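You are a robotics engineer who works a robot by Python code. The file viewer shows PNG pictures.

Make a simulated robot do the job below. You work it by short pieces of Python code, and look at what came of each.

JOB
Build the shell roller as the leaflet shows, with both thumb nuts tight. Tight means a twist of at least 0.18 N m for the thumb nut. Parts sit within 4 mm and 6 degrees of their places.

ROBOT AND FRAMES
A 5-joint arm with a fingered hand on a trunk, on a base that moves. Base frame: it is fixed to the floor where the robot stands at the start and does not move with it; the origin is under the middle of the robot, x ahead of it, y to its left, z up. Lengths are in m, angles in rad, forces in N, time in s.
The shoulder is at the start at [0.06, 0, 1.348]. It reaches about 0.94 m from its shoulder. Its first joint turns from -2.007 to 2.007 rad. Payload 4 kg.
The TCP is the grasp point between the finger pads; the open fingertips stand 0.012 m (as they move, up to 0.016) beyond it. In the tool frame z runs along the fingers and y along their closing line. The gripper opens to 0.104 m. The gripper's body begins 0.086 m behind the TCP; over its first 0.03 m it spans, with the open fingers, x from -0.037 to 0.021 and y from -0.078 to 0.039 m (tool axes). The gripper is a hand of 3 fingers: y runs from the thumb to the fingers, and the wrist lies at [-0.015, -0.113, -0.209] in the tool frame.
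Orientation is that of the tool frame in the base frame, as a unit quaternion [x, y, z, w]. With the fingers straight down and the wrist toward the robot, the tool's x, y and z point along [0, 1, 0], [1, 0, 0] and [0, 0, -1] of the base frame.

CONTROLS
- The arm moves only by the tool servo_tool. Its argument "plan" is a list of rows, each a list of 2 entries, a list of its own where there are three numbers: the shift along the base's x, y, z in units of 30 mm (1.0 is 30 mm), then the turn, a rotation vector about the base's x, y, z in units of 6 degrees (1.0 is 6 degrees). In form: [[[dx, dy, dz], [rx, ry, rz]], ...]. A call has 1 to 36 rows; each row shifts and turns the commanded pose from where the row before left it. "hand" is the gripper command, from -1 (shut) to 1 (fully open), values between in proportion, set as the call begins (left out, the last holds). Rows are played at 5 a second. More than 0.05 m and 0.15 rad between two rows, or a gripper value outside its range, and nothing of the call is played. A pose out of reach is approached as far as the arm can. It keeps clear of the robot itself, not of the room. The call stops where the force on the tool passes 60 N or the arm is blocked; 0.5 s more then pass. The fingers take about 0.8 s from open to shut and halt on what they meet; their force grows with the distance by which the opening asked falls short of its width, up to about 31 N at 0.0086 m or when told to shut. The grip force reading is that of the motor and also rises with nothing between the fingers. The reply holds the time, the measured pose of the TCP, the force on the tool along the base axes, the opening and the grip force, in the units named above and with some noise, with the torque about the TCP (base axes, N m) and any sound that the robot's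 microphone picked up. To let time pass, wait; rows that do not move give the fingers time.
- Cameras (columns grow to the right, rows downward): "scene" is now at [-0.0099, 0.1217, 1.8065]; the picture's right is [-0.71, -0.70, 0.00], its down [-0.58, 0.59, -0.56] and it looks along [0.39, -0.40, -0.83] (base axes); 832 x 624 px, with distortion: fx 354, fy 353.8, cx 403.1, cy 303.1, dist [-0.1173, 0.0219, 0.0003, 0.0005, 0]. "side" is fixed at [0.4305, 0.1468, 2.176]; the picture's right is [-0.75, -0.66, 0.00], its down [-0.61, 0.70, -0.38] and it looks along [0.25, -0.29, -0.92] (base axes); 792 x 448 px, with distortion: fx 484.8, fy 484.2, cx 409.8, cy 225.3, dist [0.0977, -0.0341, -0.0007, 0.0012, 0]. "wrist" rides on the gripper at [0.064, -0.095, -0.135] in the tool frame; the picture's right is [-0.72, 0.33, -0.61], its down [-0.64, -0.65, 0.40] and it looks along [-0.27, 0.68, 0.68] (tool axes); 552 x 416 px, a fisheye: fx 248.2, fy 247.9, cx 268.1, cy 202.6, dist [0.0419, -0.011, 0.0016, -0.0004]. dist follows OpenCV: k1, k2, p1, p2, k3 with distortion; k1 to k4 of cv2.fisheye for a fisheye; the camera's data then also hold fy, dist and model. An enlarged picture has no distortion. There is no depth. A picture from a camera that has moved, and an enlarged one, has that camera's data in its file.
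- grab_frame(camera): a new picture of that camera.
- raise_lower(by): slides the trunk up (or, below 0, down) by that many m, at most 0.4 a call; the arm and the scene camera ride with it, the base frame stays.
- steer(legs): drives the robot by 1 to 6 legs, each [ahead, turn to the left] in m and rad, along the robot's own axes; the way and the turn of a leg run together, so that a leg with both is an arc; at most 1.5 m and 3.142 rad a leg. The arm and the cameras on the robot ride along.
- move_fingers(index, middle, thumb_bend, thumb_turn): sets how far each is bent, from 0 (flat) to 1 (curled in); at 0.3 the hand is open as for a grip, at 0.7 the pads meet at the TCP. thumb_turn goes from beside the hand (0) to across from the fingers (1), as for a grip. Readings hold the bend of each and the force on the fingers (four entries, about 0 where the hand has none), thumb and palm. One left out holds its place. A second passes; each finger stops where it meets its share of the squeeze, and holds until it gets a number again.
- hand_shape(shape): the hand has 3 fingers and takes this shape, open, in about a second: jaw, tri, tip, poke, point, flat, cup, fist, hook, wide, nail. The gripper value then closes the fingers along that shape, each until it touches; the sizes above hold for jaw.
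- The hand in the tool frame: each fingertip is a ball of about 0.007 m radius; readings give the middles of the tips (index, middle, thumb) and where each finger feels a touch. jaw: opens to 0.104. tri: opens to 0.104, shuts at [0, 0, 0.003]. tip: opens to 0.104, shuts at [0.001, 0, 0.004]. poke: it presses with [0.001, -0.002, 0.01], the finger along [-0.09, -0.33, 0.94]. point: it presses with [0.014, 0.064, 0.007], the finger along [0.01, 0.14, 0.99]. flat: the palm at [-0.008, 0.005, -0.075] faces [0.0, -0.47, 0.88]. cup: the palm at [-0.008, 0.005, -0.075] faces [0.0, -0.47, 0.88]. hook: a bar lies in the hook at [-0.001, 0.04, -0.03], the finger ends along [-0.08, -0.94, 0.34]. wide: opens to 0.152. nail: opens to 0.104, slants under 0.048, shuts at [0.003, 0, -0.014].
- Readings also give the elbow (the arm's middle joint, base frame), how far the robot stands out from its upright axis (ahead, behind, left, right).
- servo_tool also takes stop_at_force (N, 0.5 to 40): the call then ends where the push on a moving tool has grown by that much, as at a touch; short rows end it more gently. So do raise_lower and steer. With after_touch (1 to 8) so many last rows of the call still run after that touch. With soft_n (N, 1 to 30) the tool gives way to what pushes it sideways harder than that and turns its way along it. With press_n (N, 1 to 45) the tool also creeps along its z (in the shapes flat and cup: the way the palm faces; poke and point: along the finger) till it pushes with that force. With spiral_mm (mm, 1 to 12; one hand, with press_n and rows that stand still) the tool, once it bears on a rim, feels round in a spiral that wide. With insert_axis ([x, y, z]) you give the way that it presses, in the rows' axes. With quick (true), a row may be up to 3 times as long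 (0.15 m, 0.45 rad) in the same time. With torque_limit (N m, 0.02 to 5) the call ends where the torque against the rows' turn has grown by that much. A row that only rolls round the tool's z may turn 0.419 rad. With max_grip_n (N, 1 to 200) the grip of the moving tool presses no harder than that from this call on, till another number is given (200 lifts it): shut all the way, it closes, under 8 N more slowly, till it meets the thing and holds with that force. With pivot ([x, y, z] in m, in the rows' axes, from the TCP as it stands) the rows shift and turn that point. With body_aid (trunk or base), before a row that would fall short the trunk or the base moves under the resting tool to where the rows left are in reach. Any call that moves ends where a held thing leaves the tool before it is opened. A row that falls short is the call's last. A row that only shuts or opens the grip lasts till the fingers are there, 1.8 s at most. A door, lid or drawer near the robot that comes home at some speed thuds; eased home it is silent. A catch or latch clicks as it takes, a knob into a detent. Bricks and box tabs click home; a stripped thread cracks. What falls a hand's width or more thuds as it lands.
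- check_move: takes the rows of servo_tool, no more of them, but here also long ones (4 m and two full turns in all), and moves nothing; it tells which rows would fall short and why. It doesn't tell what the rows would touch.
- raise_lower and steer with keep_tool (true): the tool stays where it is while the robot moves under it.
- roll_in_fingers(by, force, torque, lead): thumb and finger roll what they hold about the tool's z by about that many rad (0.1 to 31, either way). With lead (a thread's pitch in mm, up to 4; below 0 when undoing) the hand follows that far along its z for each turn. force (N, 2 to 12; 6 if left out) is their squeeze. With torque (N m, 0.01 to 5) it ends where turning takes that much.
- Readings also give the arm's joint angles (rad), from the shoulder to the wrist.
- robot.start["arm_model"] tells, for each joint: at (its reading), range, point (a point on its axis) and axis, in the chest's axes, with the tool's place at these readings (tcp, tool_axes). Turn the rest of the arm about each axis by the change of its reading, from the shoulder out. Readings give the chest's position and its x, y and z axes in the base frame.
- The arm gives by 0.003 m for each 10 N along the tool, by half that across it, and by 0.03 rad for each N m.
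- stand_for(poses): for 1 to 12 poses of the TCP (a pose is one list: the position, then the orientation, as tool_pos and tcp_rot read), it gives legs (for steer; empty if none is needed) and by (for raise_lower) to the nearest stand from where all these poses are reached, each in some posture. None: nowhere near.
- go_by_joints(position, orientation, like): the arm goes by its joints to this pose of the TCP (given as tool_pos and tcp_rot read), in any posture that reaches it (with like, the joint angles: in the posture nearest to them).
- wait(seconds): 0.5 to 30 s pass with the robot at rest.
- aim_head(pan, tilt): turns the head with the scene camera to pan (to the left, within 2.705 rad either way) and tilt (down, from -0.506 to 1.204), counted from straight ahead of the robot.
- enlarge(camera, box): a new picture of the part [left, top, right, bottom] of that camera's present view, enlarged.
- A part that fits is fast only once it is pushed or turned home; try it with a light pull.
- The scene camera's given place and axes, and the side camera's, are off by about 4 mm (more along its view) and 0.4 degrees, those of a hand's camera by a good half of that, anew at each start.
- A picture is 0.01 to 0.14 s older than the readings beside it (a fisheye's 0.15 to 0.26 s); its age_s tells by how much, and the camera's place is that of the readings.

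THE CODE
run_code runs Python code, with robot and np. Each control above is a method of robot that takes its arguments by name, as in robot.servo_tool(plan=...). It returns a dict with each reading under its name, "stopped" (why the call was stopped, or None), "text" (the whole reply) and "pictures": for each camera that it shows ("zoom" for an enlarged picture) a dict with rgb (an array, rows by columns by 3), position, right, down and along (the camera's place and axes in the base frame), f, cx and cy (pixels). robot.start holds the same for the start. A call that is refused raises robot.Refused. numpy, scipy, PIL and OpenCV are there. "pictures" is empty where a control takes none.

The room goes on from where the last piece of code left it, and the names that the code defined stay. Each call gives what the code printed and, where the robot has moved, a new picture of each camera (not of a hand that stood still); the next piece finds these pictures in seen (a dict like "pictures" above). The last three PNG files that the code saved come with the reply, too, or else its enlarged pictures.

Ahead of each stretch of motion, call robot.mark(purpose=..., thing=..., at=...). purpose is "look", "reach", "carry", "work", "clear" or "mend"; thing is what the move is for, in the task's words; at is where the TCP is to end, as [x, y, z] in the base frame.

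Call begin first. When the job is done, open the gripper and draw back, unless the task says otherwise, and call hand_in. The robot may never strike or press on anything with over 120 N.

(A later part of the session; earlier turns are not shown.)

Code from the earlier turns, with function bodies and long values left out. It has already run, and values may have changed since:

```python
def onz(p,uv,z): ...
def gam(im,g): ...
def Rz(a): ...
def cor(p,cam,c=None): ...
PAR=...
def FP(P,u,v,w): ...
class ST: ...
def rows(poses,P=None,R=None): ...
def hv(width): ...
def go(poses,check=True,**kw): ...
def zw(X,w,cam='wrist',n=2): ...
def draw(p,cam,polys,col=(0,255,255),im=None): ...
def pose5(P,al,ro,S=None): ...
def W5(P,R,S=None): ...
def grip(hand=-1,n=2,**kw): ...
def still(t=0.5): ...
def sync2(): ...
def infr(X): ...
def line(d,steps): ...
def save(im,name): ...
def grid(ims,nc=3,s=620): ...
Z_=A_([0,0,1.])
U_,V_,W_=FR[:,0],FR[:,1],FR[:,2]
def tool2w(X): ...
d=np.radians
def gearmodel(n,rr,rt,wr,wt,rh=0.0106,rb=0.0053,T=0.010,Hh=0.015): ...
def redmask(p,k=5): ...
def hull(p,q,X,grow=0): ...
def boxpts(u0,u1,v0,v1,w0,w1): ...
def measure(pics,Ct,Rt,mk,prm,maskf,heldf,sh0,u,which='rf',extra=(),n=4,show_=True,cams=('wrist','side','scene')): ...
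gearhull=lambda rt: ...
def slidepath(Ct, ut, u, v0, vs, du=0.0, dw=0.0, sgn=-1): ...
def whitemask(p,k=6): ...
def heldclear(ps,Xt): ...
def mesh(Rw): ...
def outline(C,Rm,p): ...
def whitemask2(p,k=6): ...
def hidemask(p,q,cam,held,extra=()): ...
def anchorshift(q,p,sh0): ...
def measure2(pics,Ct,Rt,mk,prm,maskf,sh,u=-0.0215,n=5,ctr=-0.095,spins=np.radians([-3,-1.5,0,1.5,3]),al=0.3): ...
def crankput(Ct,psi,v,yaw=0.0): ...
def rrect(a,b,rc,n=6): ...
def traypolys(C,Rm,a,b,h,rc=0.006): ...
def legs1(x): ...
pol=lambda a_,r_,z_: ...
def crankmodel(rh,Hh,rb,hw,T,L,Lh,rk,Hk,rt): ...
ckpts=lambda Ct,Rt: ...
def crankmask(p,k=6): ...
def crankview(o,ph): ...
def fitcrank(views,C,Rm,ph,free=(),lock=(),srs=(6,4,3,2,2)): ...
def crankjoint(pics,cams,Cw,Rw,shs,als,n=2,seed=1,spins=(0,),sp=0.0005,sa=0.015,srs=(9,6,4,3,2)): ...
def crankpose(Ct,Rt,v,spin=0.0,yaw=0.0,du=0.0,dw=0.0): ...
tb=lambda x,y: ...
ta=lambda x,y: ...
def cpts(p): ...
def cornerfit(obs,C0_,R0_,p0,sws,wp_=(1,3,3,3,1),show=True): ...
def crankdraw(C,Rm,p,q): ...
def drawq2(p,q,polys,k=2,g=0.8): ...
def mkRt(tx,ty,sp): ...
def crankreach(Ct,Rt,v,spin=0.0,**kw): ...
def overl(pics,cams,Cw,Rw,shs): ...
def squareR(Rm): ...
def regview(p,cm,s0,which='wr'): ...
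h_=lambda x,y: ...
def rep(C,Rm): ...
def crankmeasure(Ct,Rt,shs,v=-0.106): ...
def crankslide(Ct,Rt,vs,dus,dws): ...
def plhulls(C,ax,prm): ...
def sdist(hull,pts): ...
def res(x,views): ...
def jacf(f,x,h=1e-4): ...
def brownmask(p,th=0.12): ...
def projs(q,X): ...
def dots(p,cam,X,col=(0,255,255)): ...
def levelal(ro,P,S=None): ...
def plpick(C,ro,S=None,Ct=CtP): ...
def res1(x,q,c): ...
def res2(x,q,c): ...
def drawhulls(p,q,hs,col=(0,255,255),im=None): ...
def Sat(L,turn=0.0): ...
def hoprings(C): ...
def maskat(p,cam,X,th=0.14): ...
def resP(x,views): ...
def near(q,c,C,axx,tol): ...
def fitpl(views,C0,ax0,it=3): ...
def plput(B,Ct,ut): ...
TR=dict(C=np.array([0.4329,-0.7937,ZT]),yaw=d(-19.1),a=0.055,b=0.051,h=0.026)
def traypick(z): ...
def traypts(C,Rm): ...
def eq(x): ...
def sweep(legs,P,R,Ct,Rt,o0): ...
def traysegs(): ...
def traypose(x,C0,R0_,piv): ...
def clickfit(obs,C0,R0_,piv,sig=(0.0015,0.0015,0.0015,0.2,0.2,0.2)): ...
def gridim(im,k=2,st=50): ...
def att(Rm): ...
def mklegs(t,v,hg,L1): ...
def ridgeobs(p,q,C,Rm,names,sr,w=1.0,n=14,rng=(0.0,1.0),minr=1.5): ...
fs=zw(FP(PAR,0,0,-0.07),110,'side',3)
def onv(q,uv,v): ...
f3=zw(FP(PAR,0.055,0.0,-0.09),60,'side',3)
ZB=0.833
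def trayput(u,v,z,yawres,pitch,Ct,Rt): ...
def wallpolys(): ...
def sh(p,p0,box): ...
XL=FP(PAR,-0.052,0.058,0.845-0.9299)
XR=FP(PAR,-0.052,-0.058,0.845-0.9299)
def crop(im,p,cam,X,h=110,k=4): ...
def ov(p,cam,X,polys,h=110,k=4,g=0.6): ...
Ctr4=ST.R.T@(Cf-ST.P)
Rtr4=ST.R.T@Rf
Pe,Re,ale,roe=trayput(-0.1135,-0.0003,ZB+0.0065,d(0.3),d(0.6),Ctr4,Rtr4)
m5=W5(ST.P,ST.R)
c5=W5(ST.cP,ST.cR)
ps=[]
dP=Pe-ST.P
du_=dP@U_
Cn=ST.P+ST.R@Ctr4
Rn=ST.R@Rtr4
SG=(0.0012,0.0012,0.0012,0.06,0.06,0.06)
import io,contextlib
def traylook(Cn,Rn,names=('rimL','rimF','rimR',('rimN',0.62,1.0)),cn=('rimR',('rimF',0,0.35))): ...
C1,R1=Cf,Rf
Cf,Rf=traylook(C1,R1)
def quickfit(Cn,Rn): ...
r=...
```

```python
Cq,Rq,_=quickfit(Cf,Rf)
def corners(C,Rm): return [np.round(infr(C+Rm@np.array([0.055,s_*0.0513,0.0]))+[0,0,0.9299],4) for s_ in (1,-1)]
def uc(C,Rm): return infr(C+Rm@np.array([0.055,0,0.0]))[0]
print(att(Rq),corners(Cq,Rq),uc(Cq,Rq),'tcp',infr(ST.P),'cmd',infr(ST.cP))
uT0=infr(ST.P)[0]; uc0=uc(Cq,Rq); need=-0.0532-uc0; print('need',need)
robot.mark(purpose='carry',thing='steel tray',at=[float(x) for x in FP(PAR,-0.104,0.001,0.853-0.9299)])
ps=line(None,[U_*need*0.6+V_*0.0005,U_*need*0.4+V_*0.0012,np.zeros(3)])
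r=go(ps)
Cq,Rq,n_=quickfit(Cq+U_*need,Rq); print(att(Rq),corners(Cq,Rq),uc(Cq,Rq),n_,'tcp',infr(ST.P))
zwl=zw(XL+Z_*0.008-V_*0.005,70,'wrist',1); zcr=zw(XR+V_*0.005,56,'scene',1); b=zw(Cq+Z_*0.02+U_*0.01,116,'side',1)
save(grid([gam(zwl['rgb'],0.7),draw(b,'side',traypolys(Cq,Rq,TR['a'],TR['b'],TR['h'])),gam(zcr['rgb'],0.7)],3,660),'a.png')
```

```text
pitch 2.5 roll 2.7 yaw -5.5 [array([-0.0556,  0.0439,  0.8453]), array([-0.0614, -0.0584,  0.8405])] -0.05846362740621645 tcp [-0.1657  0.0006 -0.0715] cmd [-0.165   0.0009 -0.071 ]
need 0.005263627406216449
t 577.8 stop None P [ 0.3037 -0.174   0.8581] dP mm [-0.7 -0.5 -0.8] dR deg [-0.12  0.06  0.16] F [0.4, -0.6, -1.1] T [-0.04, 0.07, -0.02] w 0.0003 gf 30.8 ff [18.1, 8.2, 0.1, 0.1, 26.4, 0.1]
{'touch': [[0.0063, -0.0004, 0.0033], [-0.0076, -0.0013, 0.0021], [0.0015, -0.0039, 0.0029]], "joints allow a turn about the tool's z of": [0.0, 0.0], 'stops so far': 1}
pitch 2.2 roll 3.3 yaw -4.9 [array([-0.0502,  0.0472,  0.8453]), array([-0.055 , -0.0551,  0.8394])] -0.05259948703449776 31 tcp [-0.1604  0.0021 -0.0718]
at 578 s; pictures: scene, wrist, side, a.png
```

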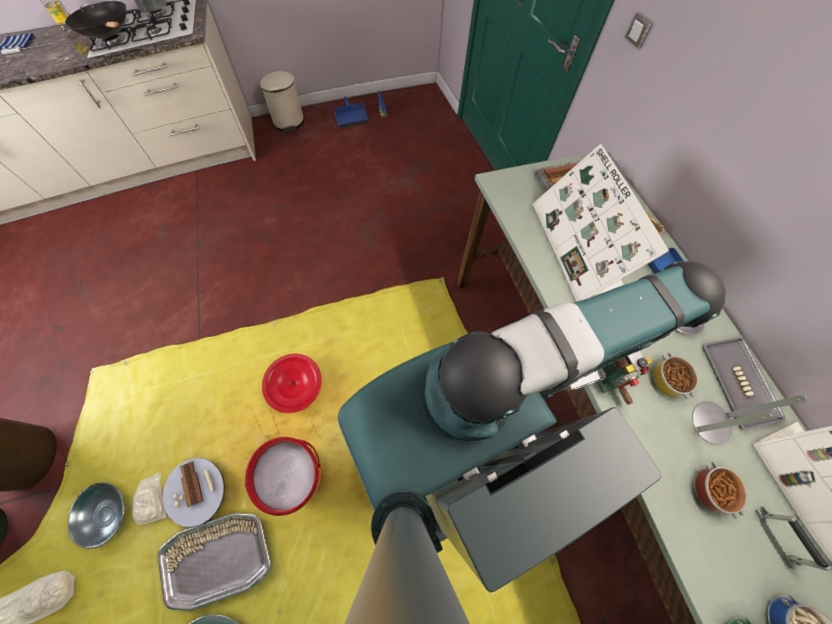

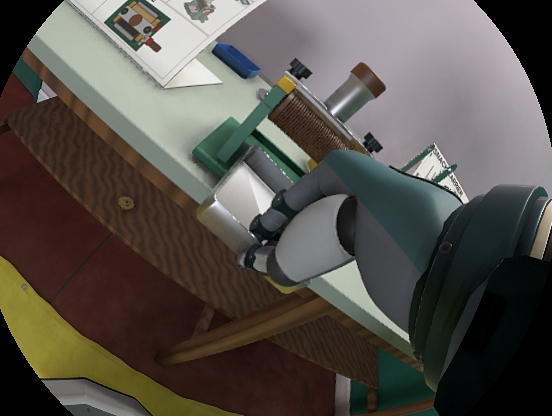

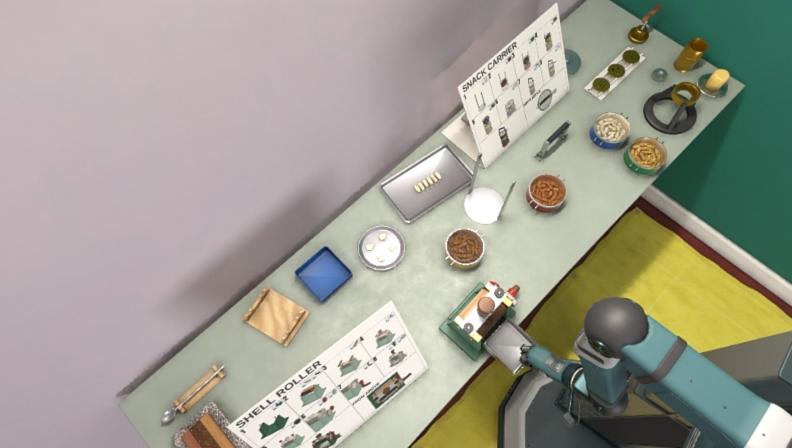

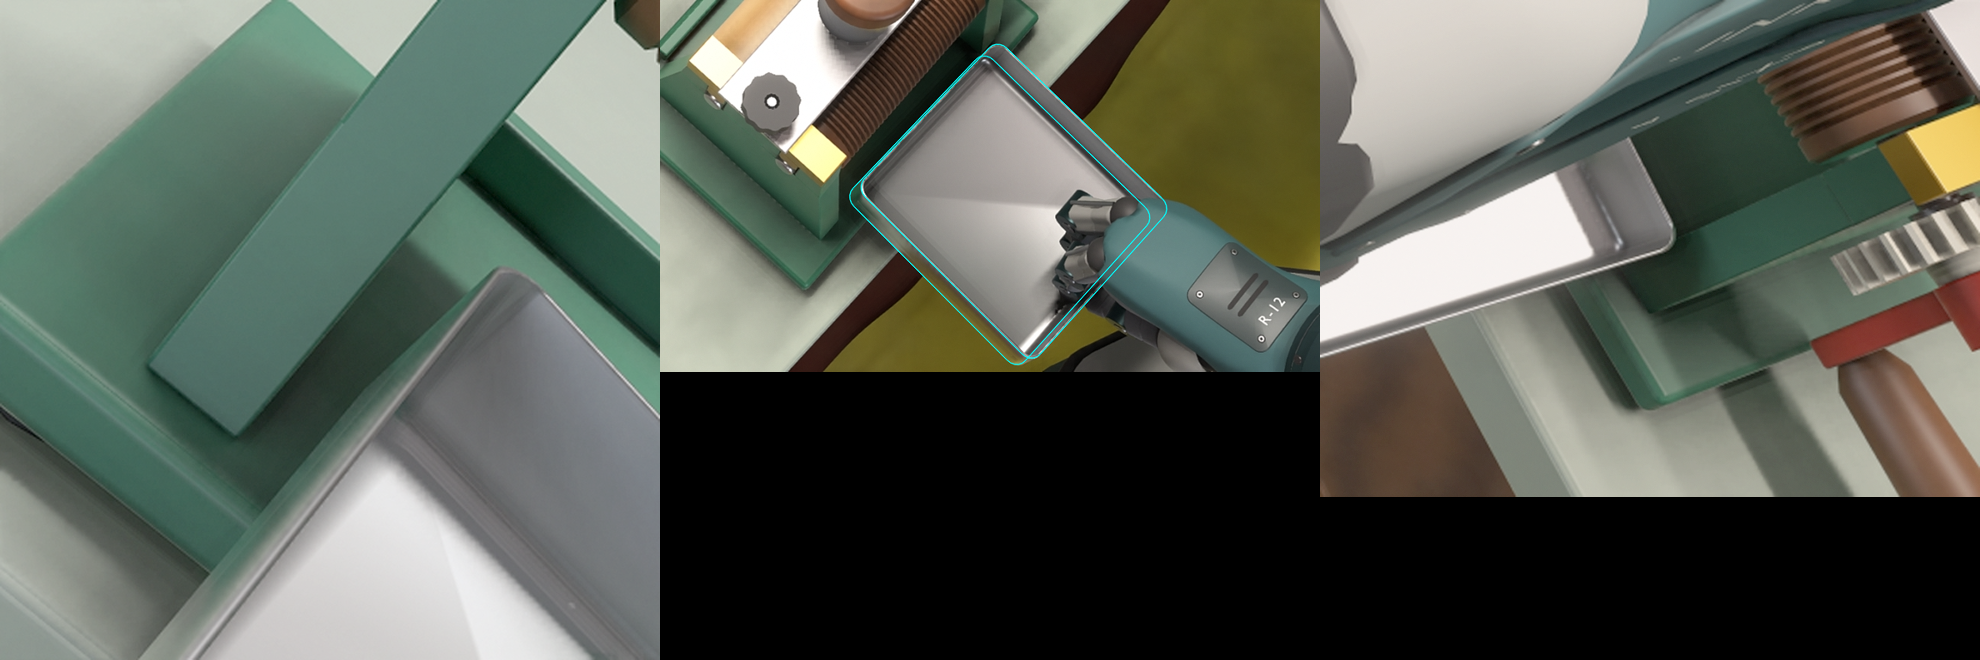

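```python
al0,ro0=W5(ST.cP,ST.cR)[1:]; P0=ST.cP.copy(); ps=[]
for dv,dro,du in ((0.003,-0.2,0.0),(0.006,-1.0,0.0),(0.008,-2.2,0.0),(0.009,-3.4,0.0002),(0.009,-4.4,0.0004),(0.009,-4.4,0.0004)):
    X=P0+V_*dv+U_*du+Z_*0.0005; ps.append((X,pose5(X,al0,ro0+d(dro))))
Ct5=ST.R.T@(Cq-ST.P); Rt5=ST.R.T@Rq
r=go(ps,stop_at_force=4)
Cn=ST.P+ST.R@Ct5; Rn=ST.R@Rt5
pv=tool2w([-0.001,-0.001,0.003]); dy=d(-4.5)-0.0364-np.arctan2(Rn[1,0],Rn[0,0]); Cn=pv+Rz(dy)@(Cn-pv); Rn=Rz(dy)@Rn
Cq,Rq,n_=quickfit(Cn,Rn); print(att(Rq),corners(Cq,Rq),uc(Cq,Rq),n_,'tcp',infr(ST.P))
zwl=zw(XL+Z_*0.008-V_*0.005,70,'wrist',1); zcr=zw(XR+V_*0.005,56,'scene',1); b=zw(Cq+Z_*0.02+U_*0.01,116,'side',1)
save(grid([gam(zwl['rgb'],0.7),draw(b,'side',traypolys(Cq,Rq,TR['a'],TR['b'],TR['h'])),gam(zcr['rgb'],0.7)],3,660),'a.png')
```

```text
t 579.5 stop None P [ 0.3053 -0.167   0.8607] dP mm [ 0.1 -2.5  1.3] dR deg [-0.1   0.45 -0.1 ] F [0.1, 0.3, -0.6] T [0.0, 0.01, -0.04] w 0.0003 gf 29.6 ff [18.6, 9.4, 0.0, 0.0, 27.9, 0.0]
{'touch': [[0.0066, 0.0007, 0.0031], [-0.0099, -0.0014, 0.0028], [0.0002, -0.0043, 0.0021]], "joints allow a turn about the tool's z of": [0.0, 0.0], 'stops so far': 1}
pitch 2.0 roll -0.2 yaw -5.7 [array([-0.0494,  0.0529,  0.8444]), array([-0.0559, -0.0494,  0.8448])] -0.05263838625943405 29 tcp [-0.1591  0.0091 -0.0692]
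at 579 s; pictures: scene, wrist, side, a.png
```

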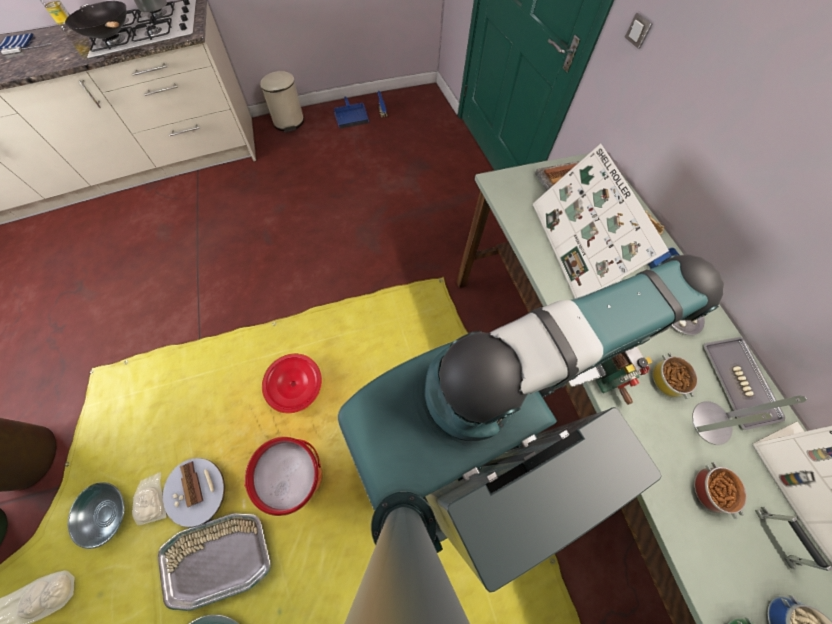

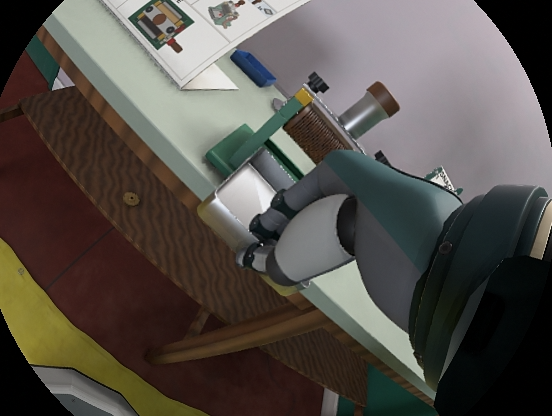

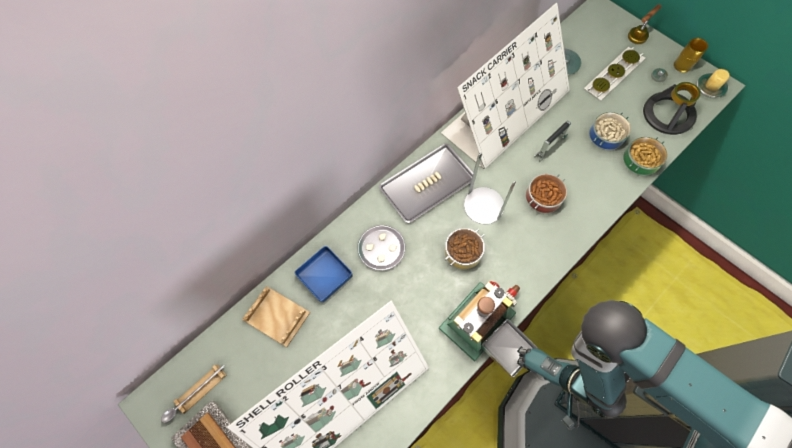

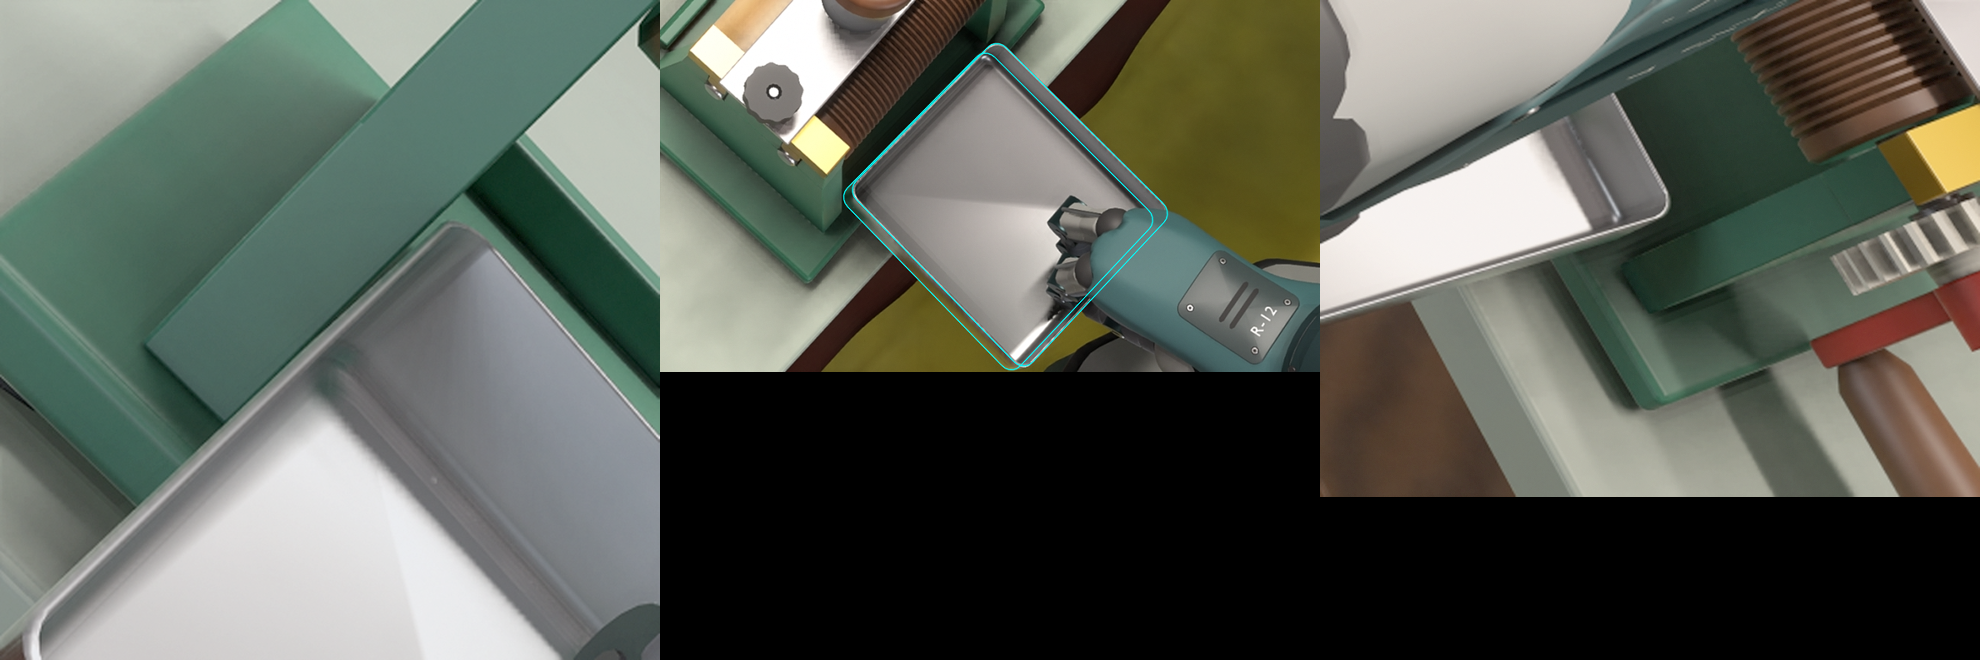

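```python
al0,ro0=W5(ST.cP,ST.cR)[1:]; f0=infr(ST.cP); print(f0,np.degrees([al0,ro0]))
Ct6=ST.R.T@(Cq-ST.P); Rt6=ST.R.T@Rq
vv_=[0.0116,0.0106,0.009,0.0074,0.0058,0.0044,0.0032,0.0022,0.0014,0.0009,0.0006,0.0006,0.0006,0.0006]
uu_=list(np.linspace(f0[0]+0.005,-0.1052,11))+[-0.1046]*3
zz_=list(np.linspace(0.8594,0.8568,11))+[0.8552,0.8538,0.8528]
aa_=list(np.linspace(0.1,1.6,11))+[1.6]*3
ps=[]
for u,v,z,da in zip(uu_,vv_,zz_,aa_):
    X=FP(PAR,u,v,z-0.9299); ps.append((X,pose5(X,al0+d(da),ro0)))
r=go(ps,stop_at_force=3.5); r=still(); print(r.get('mean force'),r['torque'],r.get('touch'))
Cn=ST.P+ST.R@Ct6; Rn=ST.R@Rt6; pv=tool2w([-0.001,-0.001,0.003]); dy=-0.0364-np.arctan2(Rn[1,0],Rn[0,0]); Cn=pv+Rz(dy)@(Cn-pv); Rn=Rz(dy)@Rn
print(infr(Cn)+[0,0,0.9299],att(Rn),'tcp',infr(ST.P))
b=zw(Cn+Z_*0.02,116,'side',2); c=zw(Cn+Z_*0.015-V_*0.03,80,'scene',2); a=zw(Cn+Z_*0.025+V_*0.02,210,'wrist',2); a2=zw(FP(PAR,-0.07,0.052,-0.092),70,'wrist',2)
pl=traypolys(Cn,Rn,TR['a'],TR['b'],TR['h'])
save(grid([a['rgb'],draw(b,'side',pl),draw(c,'scene',pl),gam(a2['rgb'],0.7)],2,950),'a.png')
```

```text
[-0.1593  0.0116 -0.0705] [129.228   -1.0858]
t 582.8 stop None P [ 0.3597 -0.179   0.8521] dP mm [ 0.2 -1.5 -0.7] dR deg [-0.27 -0.02  0.28] F [-0.8, 0.5, -1.1] T [-0.01, 0.02, 0.01] w 0.0003 gf 30.4 ff [17.4, 8.8, 0.0, 0.0, 26.0, 0.1]
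{'touch': [[0.0067, 0.0003, 0.0028], [-0.0103, 0.0004, 0.0028], [0.0004, -0.0024, 0.0026]], "joints allow a turn about the tool's z of": [0.0, 0.0], 'stops so far': 1}
[0.15, -0.08, -1.07] [-0.03, 0.03, 0.01] [[0.0061, -0.0006, 0.0025], [-0.0102, 0.0004, 0.003], [-0.0004, -0.0027, 0.0033]]
[-0.0531 -0.0015  0.833 ] pitch 0.9 roll -0.5 yaw -2.1 tcp [-0.1044 -0.0008 -0.0779]
at 583 s; pictures: scene, wrist, side, a.png
```

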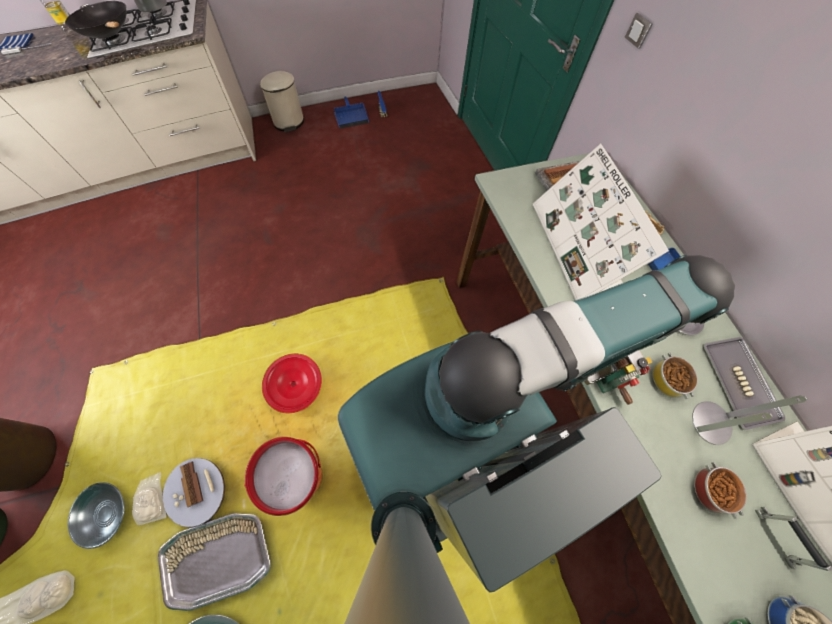

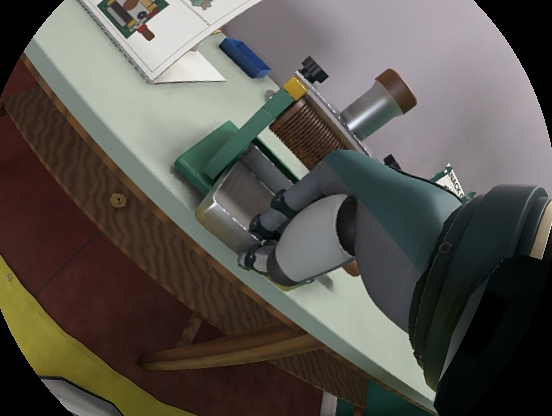

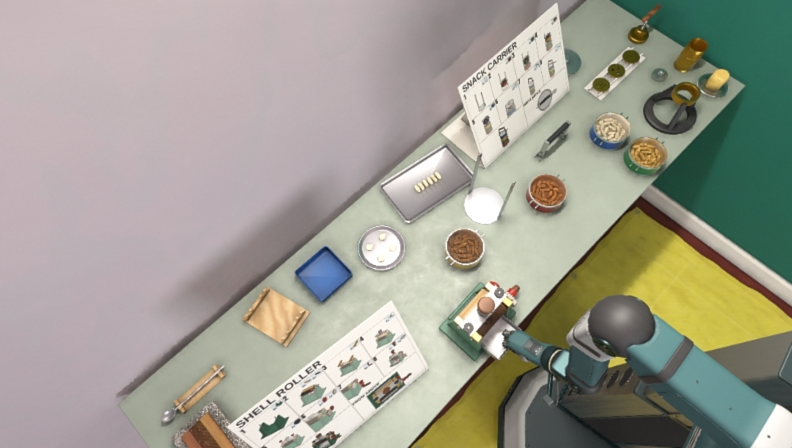

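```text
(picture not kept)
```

```python
robot.mark(purpose='clear',thing='steel tray',at=[float(x) for x in FP(PAR,-0.14,0,0.878-0.9299)])
r=grip(hv(0.011),2)
b=zw(Cn+Z_*0.02,116,'side',2); a=zw(Cn+Z_*0.025+V_*0.02,210,'wrist',2)
qb=cor(b,'side'); C0_=FP(PAR,-0.052,0,ZB-0.9299); R0_=Rz(-0.0364); Cq,Rq=C0_,R0_
with contextlib.redirect_stdout(io.StringIO()):
    for sr in (10,5,3):
        obs=ridgeobs(b,qb,Cq,Rq,[('rimL',0,0.45),('rimR',0,0.5),('rimN',0.7,1.0)],sr,0.6,n=8,minr=5)
        Cq,Rq=clickfit(obs,C0_,R0_,C0_,sig=(0.004,0.004,0.0001,0.001,0.001,0.06))
print(att(Rq),infr(Cq),len(obs))
pl=traypolys(Cq,Rq,TR['a'],TR['b'],TR['h'])
save(grid([a['rgb'],draw(b,'side',pl)],2,950),'a.png')
```

```text
t 584.5 stop None P [ 0.3597 -0.1789  0.8519] dP mm [ 0.2 -1.4 -0.9] dR deg [-0.26 -0.02  0.12] F [0.5, -0.6, 0.7] T [0.01, 0.03, -0.01] w 0.0117 gf 0.1 ff [0.0, 0.0, 0.0, 0.1, 0.1, 0.0]
{'mean force': [0.01, -0.08, -0.35], "joints allow a turn about the tool's z of": [0.0, 0.0], 'stops so far': 1}
tips [[0.0058, 0.0117, 0.004], [-0.0098, 0.0131, 0.0034], [-0.0003, -0.0146, 0.0033]] bend [0.66, 0.66, 0.66, 1.0]
pitch -0.0 roll -0.0 yaw -1.6 [-0.0522 -0.0016 -0.0969] 16
at 585 s; pictures: scene, wrist, side, a.png
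```

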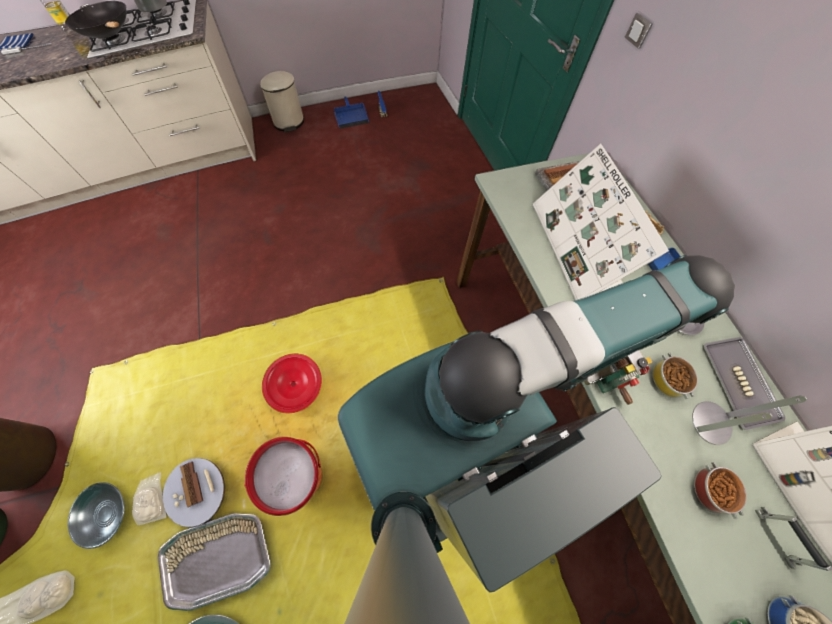

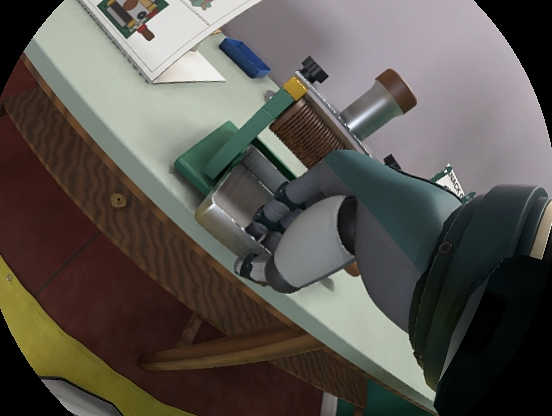

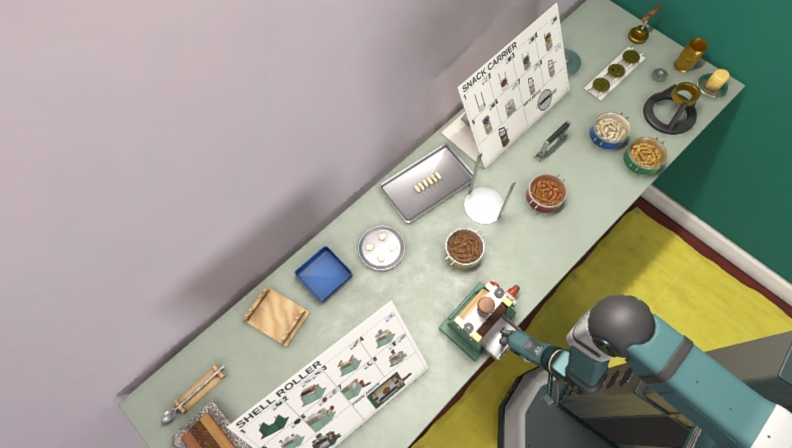

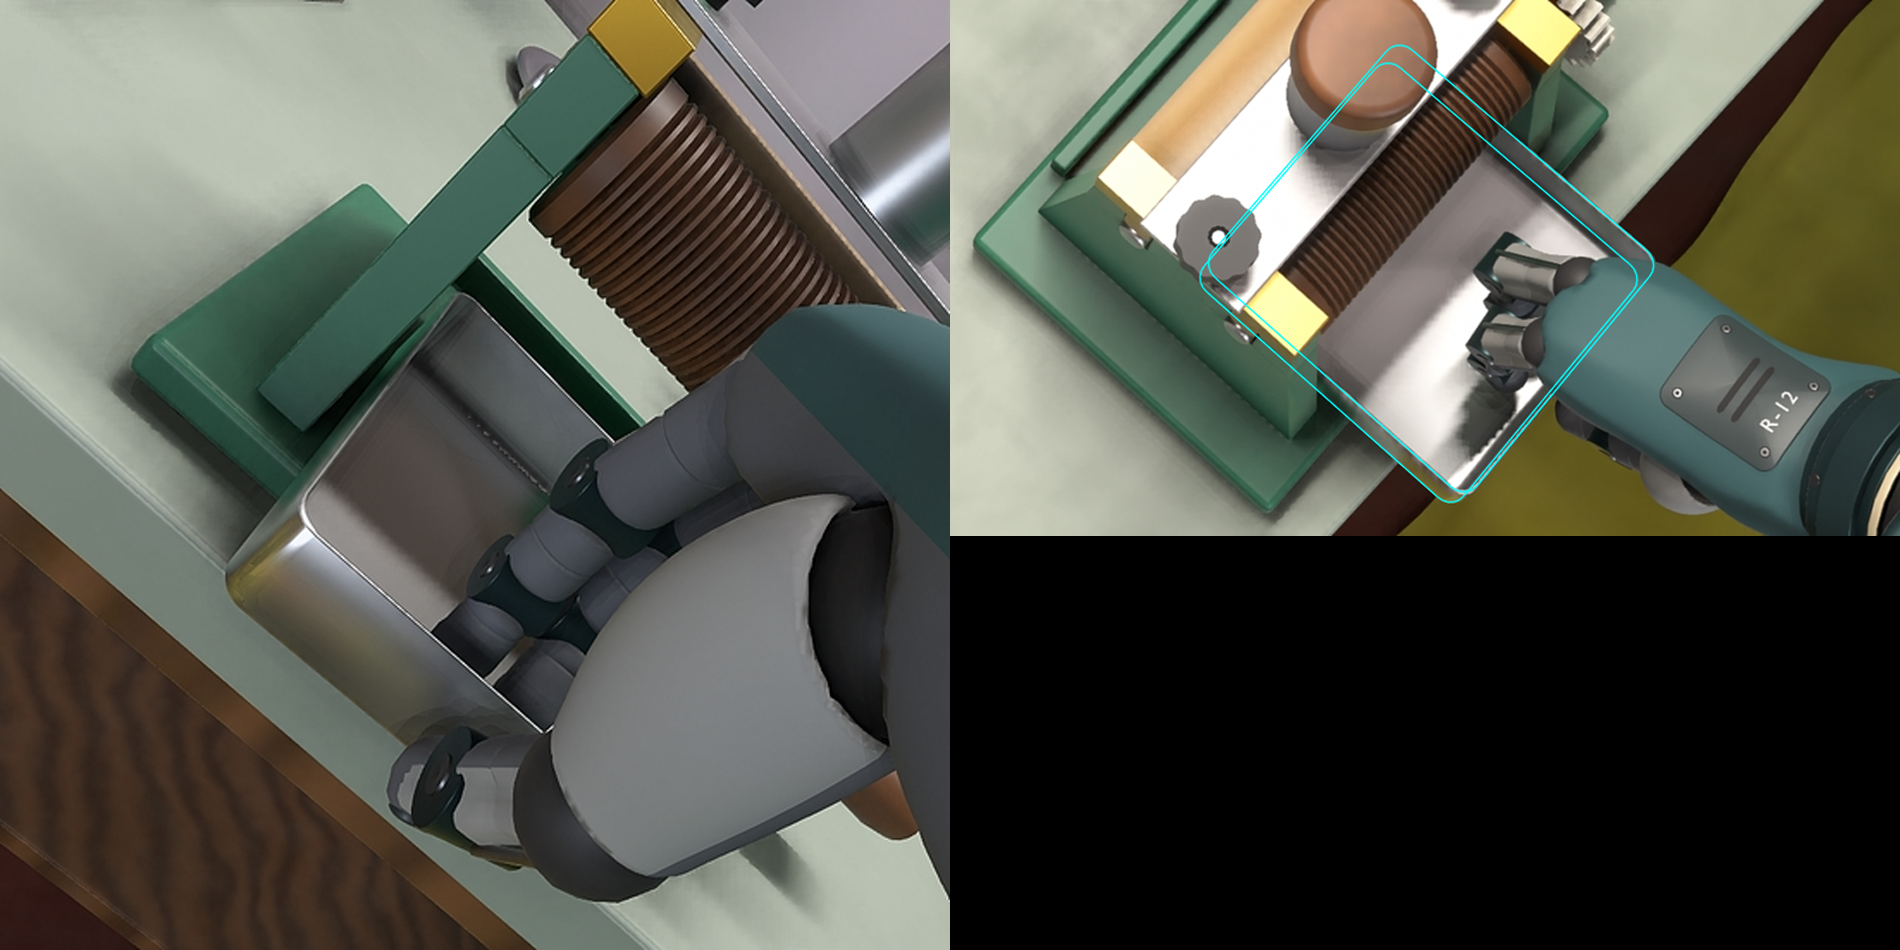

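```python
q3=cor(f3,'side'); k3=f3['rgb'].shape[1]/900
for uv in ((258,448),(627,35),(232,437),(612,18)): print('ridge',np.round(infr(onz(q3,np.array(uv)*k3,0.845)),4))
al0,ro0=W5(ST.cP,ST.cR)[1:]; f0=infr(ST.cP)
def fpose(u,v,z,al=None,ro=None):
    X=FP(PAR,u,v,z-0.9299); return (X,pose5(X,al0 if al is None else al,ro0 if ro is None else ro))
psA=[fpose(f0[0],f0[1],0.858),fpose(f0[0]-0.0003,f0[1],0.868),fpose(f0[0]-0.001,f0[1],0.8765),fpose(f0[0]-0.005,f0[1],0.8805),fpose(-0.122,0.001,0.8815),fpose(-0.14,0.001,0.8815)]
roP=d(0.8)
psB=[fpose(-0.156,0.001,0.880,ro=d(-0.4)),fpose(-0.174,0.001,0.875,ro=d(0.4)),fpose(-0.186,0.001,0.864,ro=roP),fpose(-0.189,0.001,0.850,ro=roP),fpose(-0.188,0.001,0.8415,ro=roP),fpose(-0.187,0.001,0.8395,ro=roP)]
for p,R in psB:
    t=p+R@np.array([-0.002,0.059,0.0035]); print(np.round(infr(t)+[0,0,0.9299],4))
print(robot.check_move(plan=rows(psA+psB))['text'][:60])
r=go(psA)
robot.mark(purpose='reach',thing='steel tray',at=[float(x) for x in psB[-1][0]])
r=go(psB,hand=1.0); r=still()
print('tcp',infr(ST.P),[np.round(infr(tool2w(t))+[0,0,0.9299],4) for t in r['fingertips']])
b=zw(Cn+Z_*0.02-U_*0.02,116,'side',2); a=zw(FP(PAR,-0.1,0.02,-0.08),190,'wrist',2)
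pl=traypolys(Cq,Rq,TR['a'],TR['b'],TR['h'])
save(grid([a['rgb'],draw(b,'side',pl)],2,950),'a.png')
```

```text
ridge [ 0.0559  0.0528 -0.0849]
ridge [ 0.0564 -0.0531 -0.0849]
ridge [ 0.0608  0.0546 -0.0849]
ridge [ 0.0606 -0.0537 -0.0849]
[-0.0976  0.0001  0.889 ]
[-0.1156 -0.0006  0.884 ]
[-0.1276 -0.0009  0.873 ]
[-0.1306 -0.0009  0.859 ]
[-0.1296 -0.0009  0.8505]
[-0.1286 -0.0009  0.8485]
every row is in reach
fingertips at the last pose, as now be
t 586.1 stop None P [ 0.3232 -0.1756  0.8814] dP mm [-0.9  0.2 -0.1] dR deg [-0.1   0.3   0.01] F [1.0, -0.2, -0.4] T [0.0, -0.02, -0.03] w 0.0117 gf 0.0 ff [0.0, 0.1, 0.0, 0.0, 0.0, 0.0]
{"joints allow a turn about the tool's z of": [0.0, 0.0], 'stops so far': 1}
t 587.6 stop None P [ 0.277  -0.1756  0.8392] dP mm [-0.1 -1.5 -0.3] dR deg [-0.06  0.16 -0.14] F [-0.3, -0.3, -0.7] T [0.01, -0.02, -0.01] w 0.0964 gf 0.0 ff [0.0, 0.0, 0.1, 0.1, 0.1, 0.0]
{"joints allow a turn about the tool's z of": [0.0, 0.0], 'stops so far': 1}
tcp [-0.1873 -0.0005 -0.0905] [array([-0.1292,  0.0058,  0.8493]), array([-0.1288, -0.0115,  0.8479]), array([-0.2454, -0.0005,  0.8249])]
at 589 s; pictures: scene, wrist, side, a.png
```

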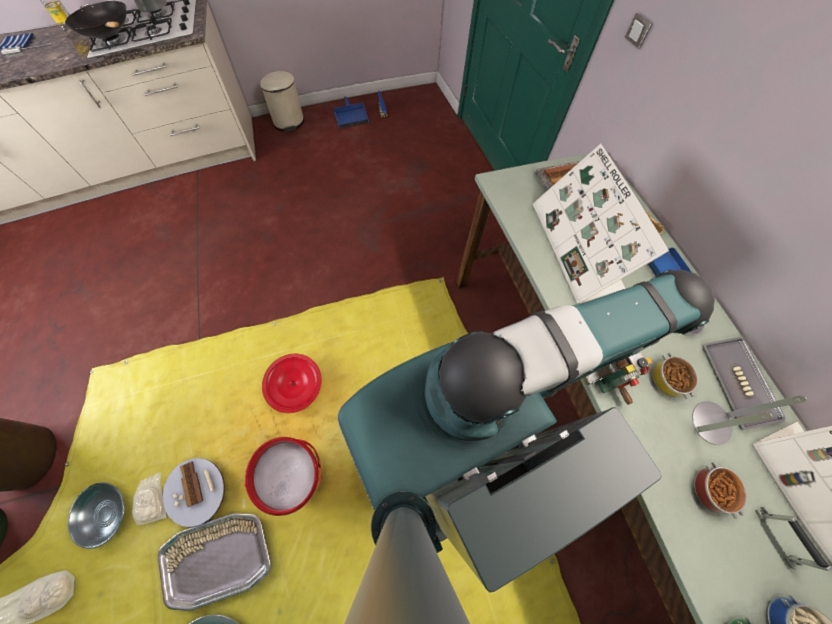

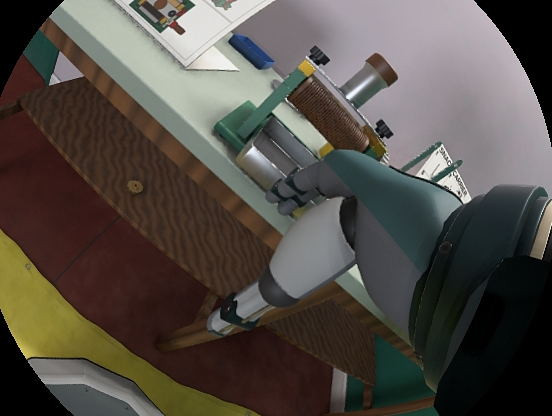

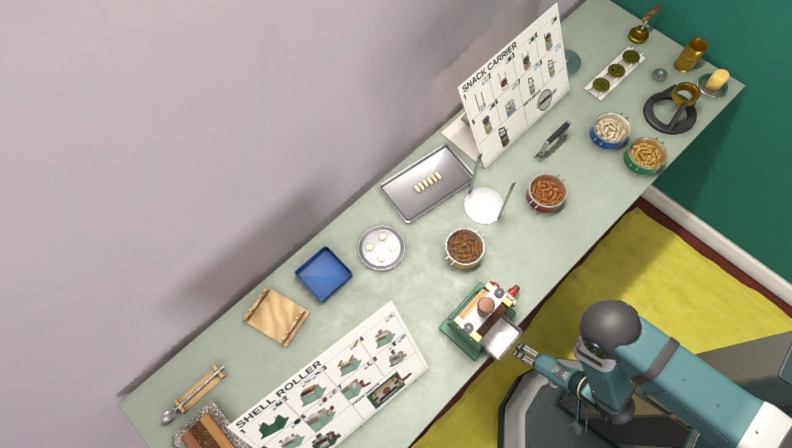

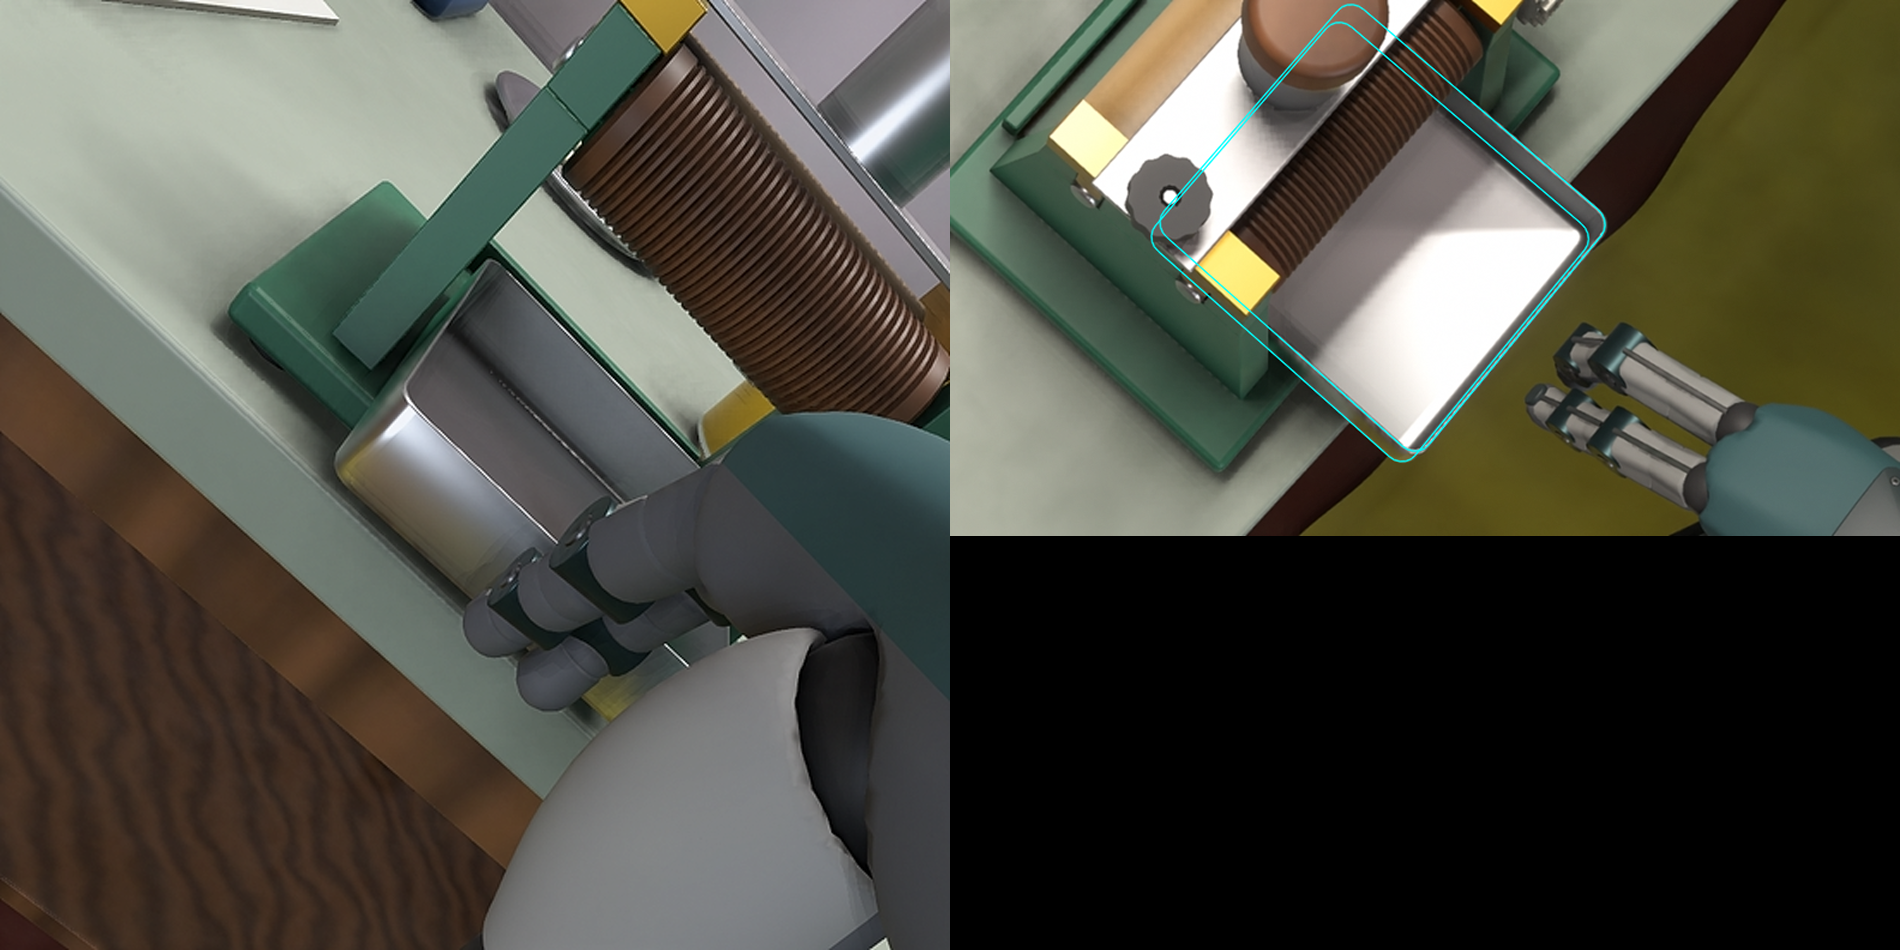

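```python
f0=infr(ST.cP); u0=f0[0]
uu_=list(u0+np.cumsum([0.005]*12+[0.002]+[0.001]*10)); ps=[]
for i,u in enumerate(uu_):
    f_=min(1,(u-u0)/0.06); ps.append(fpose(u,0.0016+0.0013*f_,0.8398+0.0005*f_,ro=roP))
robot.mark(purpose='work',thing='steel tray',at=[float(x) for x in FP(PAR,-0.121,0.0027,0.8403-0.9299)])
r=go(ps,stop_at_force=2.5); print(r.get('heard'))
print('tcp',infr(ST.P),[np.round(infr(tool2w(t))+[0,0,0.9299],4) for t in r['fingertips']],r.get('touch'))
b=zw(FP(PAR,0,0,-0.07),110,'side',3); a=zw(FP(PAR,-0.04,0.02,-0.08),190,'wrist',2); b3=zw(FP(PAR,0.055,0.0,-0.08),60,'side',3)
print('frame shift px (2.7 px/mm)',sh(b,fs,(200,200,400,400)),sh(b,fs,(480,0,680,150)))
C0_=FP(PAR,0.0,0,ZB-0.9299); pl=traypolys(C0_,Rz(-0.0364),TR['a'],TR['b'],TR['h'])
save(grid([a['rgb'],b['rgb'],b3['rgb'],draw(b,'side',pl)],2,950),'a.png')
```

```text
t 593.5 stop stopped in row 17: the force on the tool changed by as much as was asked; the commanded pose now lies on the row's line, as far along as the tool got P [ 0.3404 -0.175   0.8392] dP mm [-8.7 -0.2 -1.1] dR deg [ 0.08 -0.17 -0.11] F [-1.4, 0.9, 1.2] T [-0.06, -0.11, 0.0] w 0.0964 gf 0.1 ff [0.1, 2.3, 0.0, 0.0, 0.0, 0.0]
{'touch': [None, [-0.0114, 0.0714, -0.0073], None], "joints allow a turn about the tool's z of": [0.0, 0.0], 'stops so far': 1, 'stopped in row 17': "the force on the tool changed by as much as was asked; the commanded pose now lies on the row's line, as far along as the tool got"}
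None
tcp [-0.1237  0.0024 -0.0907] [array([-0.0657,  0.0089,  0.8495]), array([-0.0653, -0.0084,  0.848 ]), array([-0.1816,  0.0019,  0.826 ])] [None, [-0.0114, 0.0714, -0.0073], None]
frame shift px (2.7 px/mm) [0.02 0.01] [-0.04 -0.01]
at 595 s; pictures: scene, wrist, side, a.png
```

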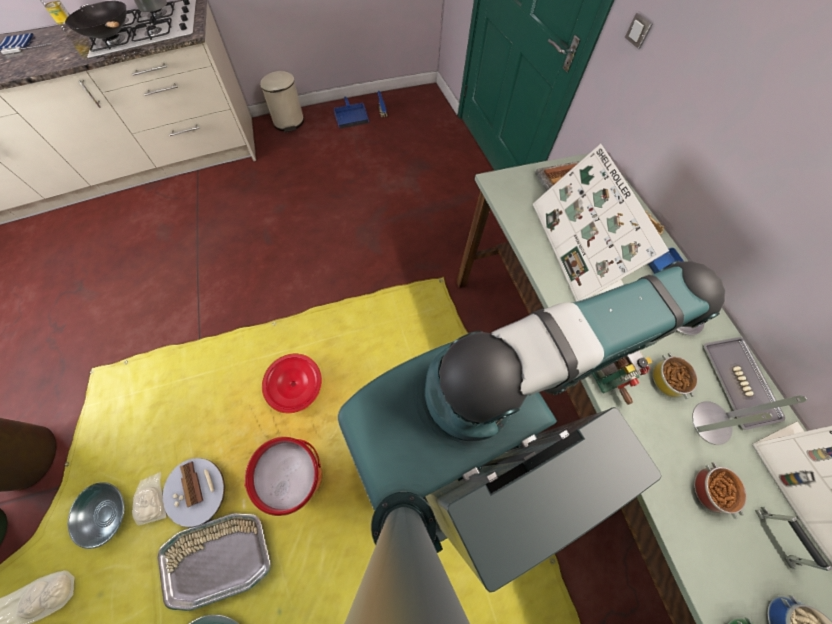

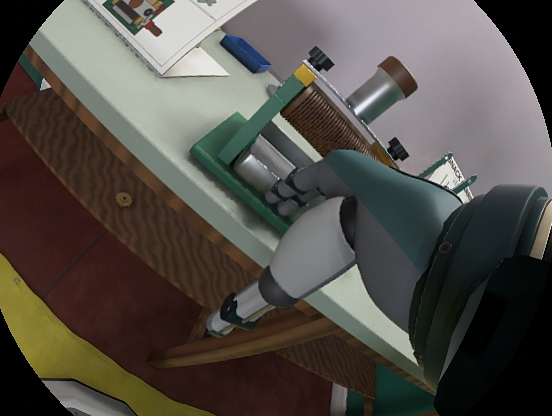

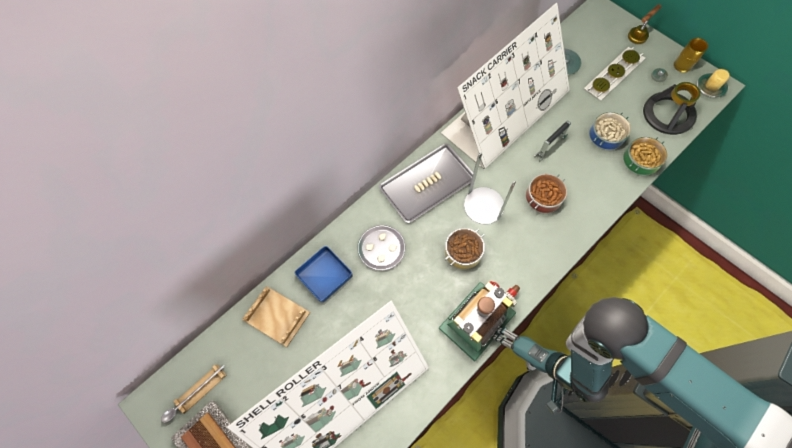

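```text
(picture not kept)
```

```python
sync2(); f0=infr(ST.cP); al0,ro0=W5(ST.cP,ST.cR)[1:]
ps=[fpose(f0[0]-du,f0[1],0.8395+dz) for du,dz in ((0.008,0.0005),(0.028,0.004),(0.056,0.014),(0.082,0.030),(0.100,0.045),(0.108,0.053))]
robot.mark(purpose='clear',thing='steel tray',at=[float(x) for x in ps[-1][0]])
r=go(ps,hand=1.0); r=still(1.0)
b=zw(FP(PAR,0,0,-0.06),124,'side',4); qb=cor(b,'side'); Cq,Rq=C0_,Rz(-0.0364)
with contextlib.redirect_stdout(io.StringIO()):
    for sr in (7,4,3):
        obs=ridgeobs(b,qb,Cq,Rq,['rimF','rimN',('rimR',0.95,1.0),('rimR',0.0,0.04)],sr,0.6,n=8,minr=5)
        Cq,Rq=clickfit(obs,C0_,Rz(-0.0364),C0_,sig=(0.004,0.004,0.0001,0.001,0.001,0.06))
print('tray',att(Rq),'frame yaw -2.1',infr(Cq),len(obs))
a=zw(FP(PAR,0.0,0.0,-0.02),190,'wrist',3); c=zw(FP(PAR,0,-0.05,-0.04),100,'scene',3)
lf=robot.enlarge(camera='scene',box=[555,235,625,290])['pictures']['zoom']
save(grid([a['rgb'],c['rgb'],b['rgb'],lf['rgb']],2,980),'a.png')
```

```text
t 599.3 stop None P [ 0.2318 -0.1717  0.8935] dP mm [-1.1 -0.6  1. ] dR deg [-0.16  0.16  0.04] F [0.5, 0.3, 0.7] T [-0.03, 0.01, 0.03] w 0.0965 gf 0.1 ff [0.0, 0.0, 0.0, 0.0, 0.0, 0.0]
{"joints allow a turn about the tool's z of": [0.0, 0.0], 'stops so far': 1}
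tray pitch -0.0 roll -0.0 yaw -1.1 frame yaw -2.1 [-0.      0.0007 -0.0969] 30
at 603 s; pictures: scene, wrist, side, a.png
```

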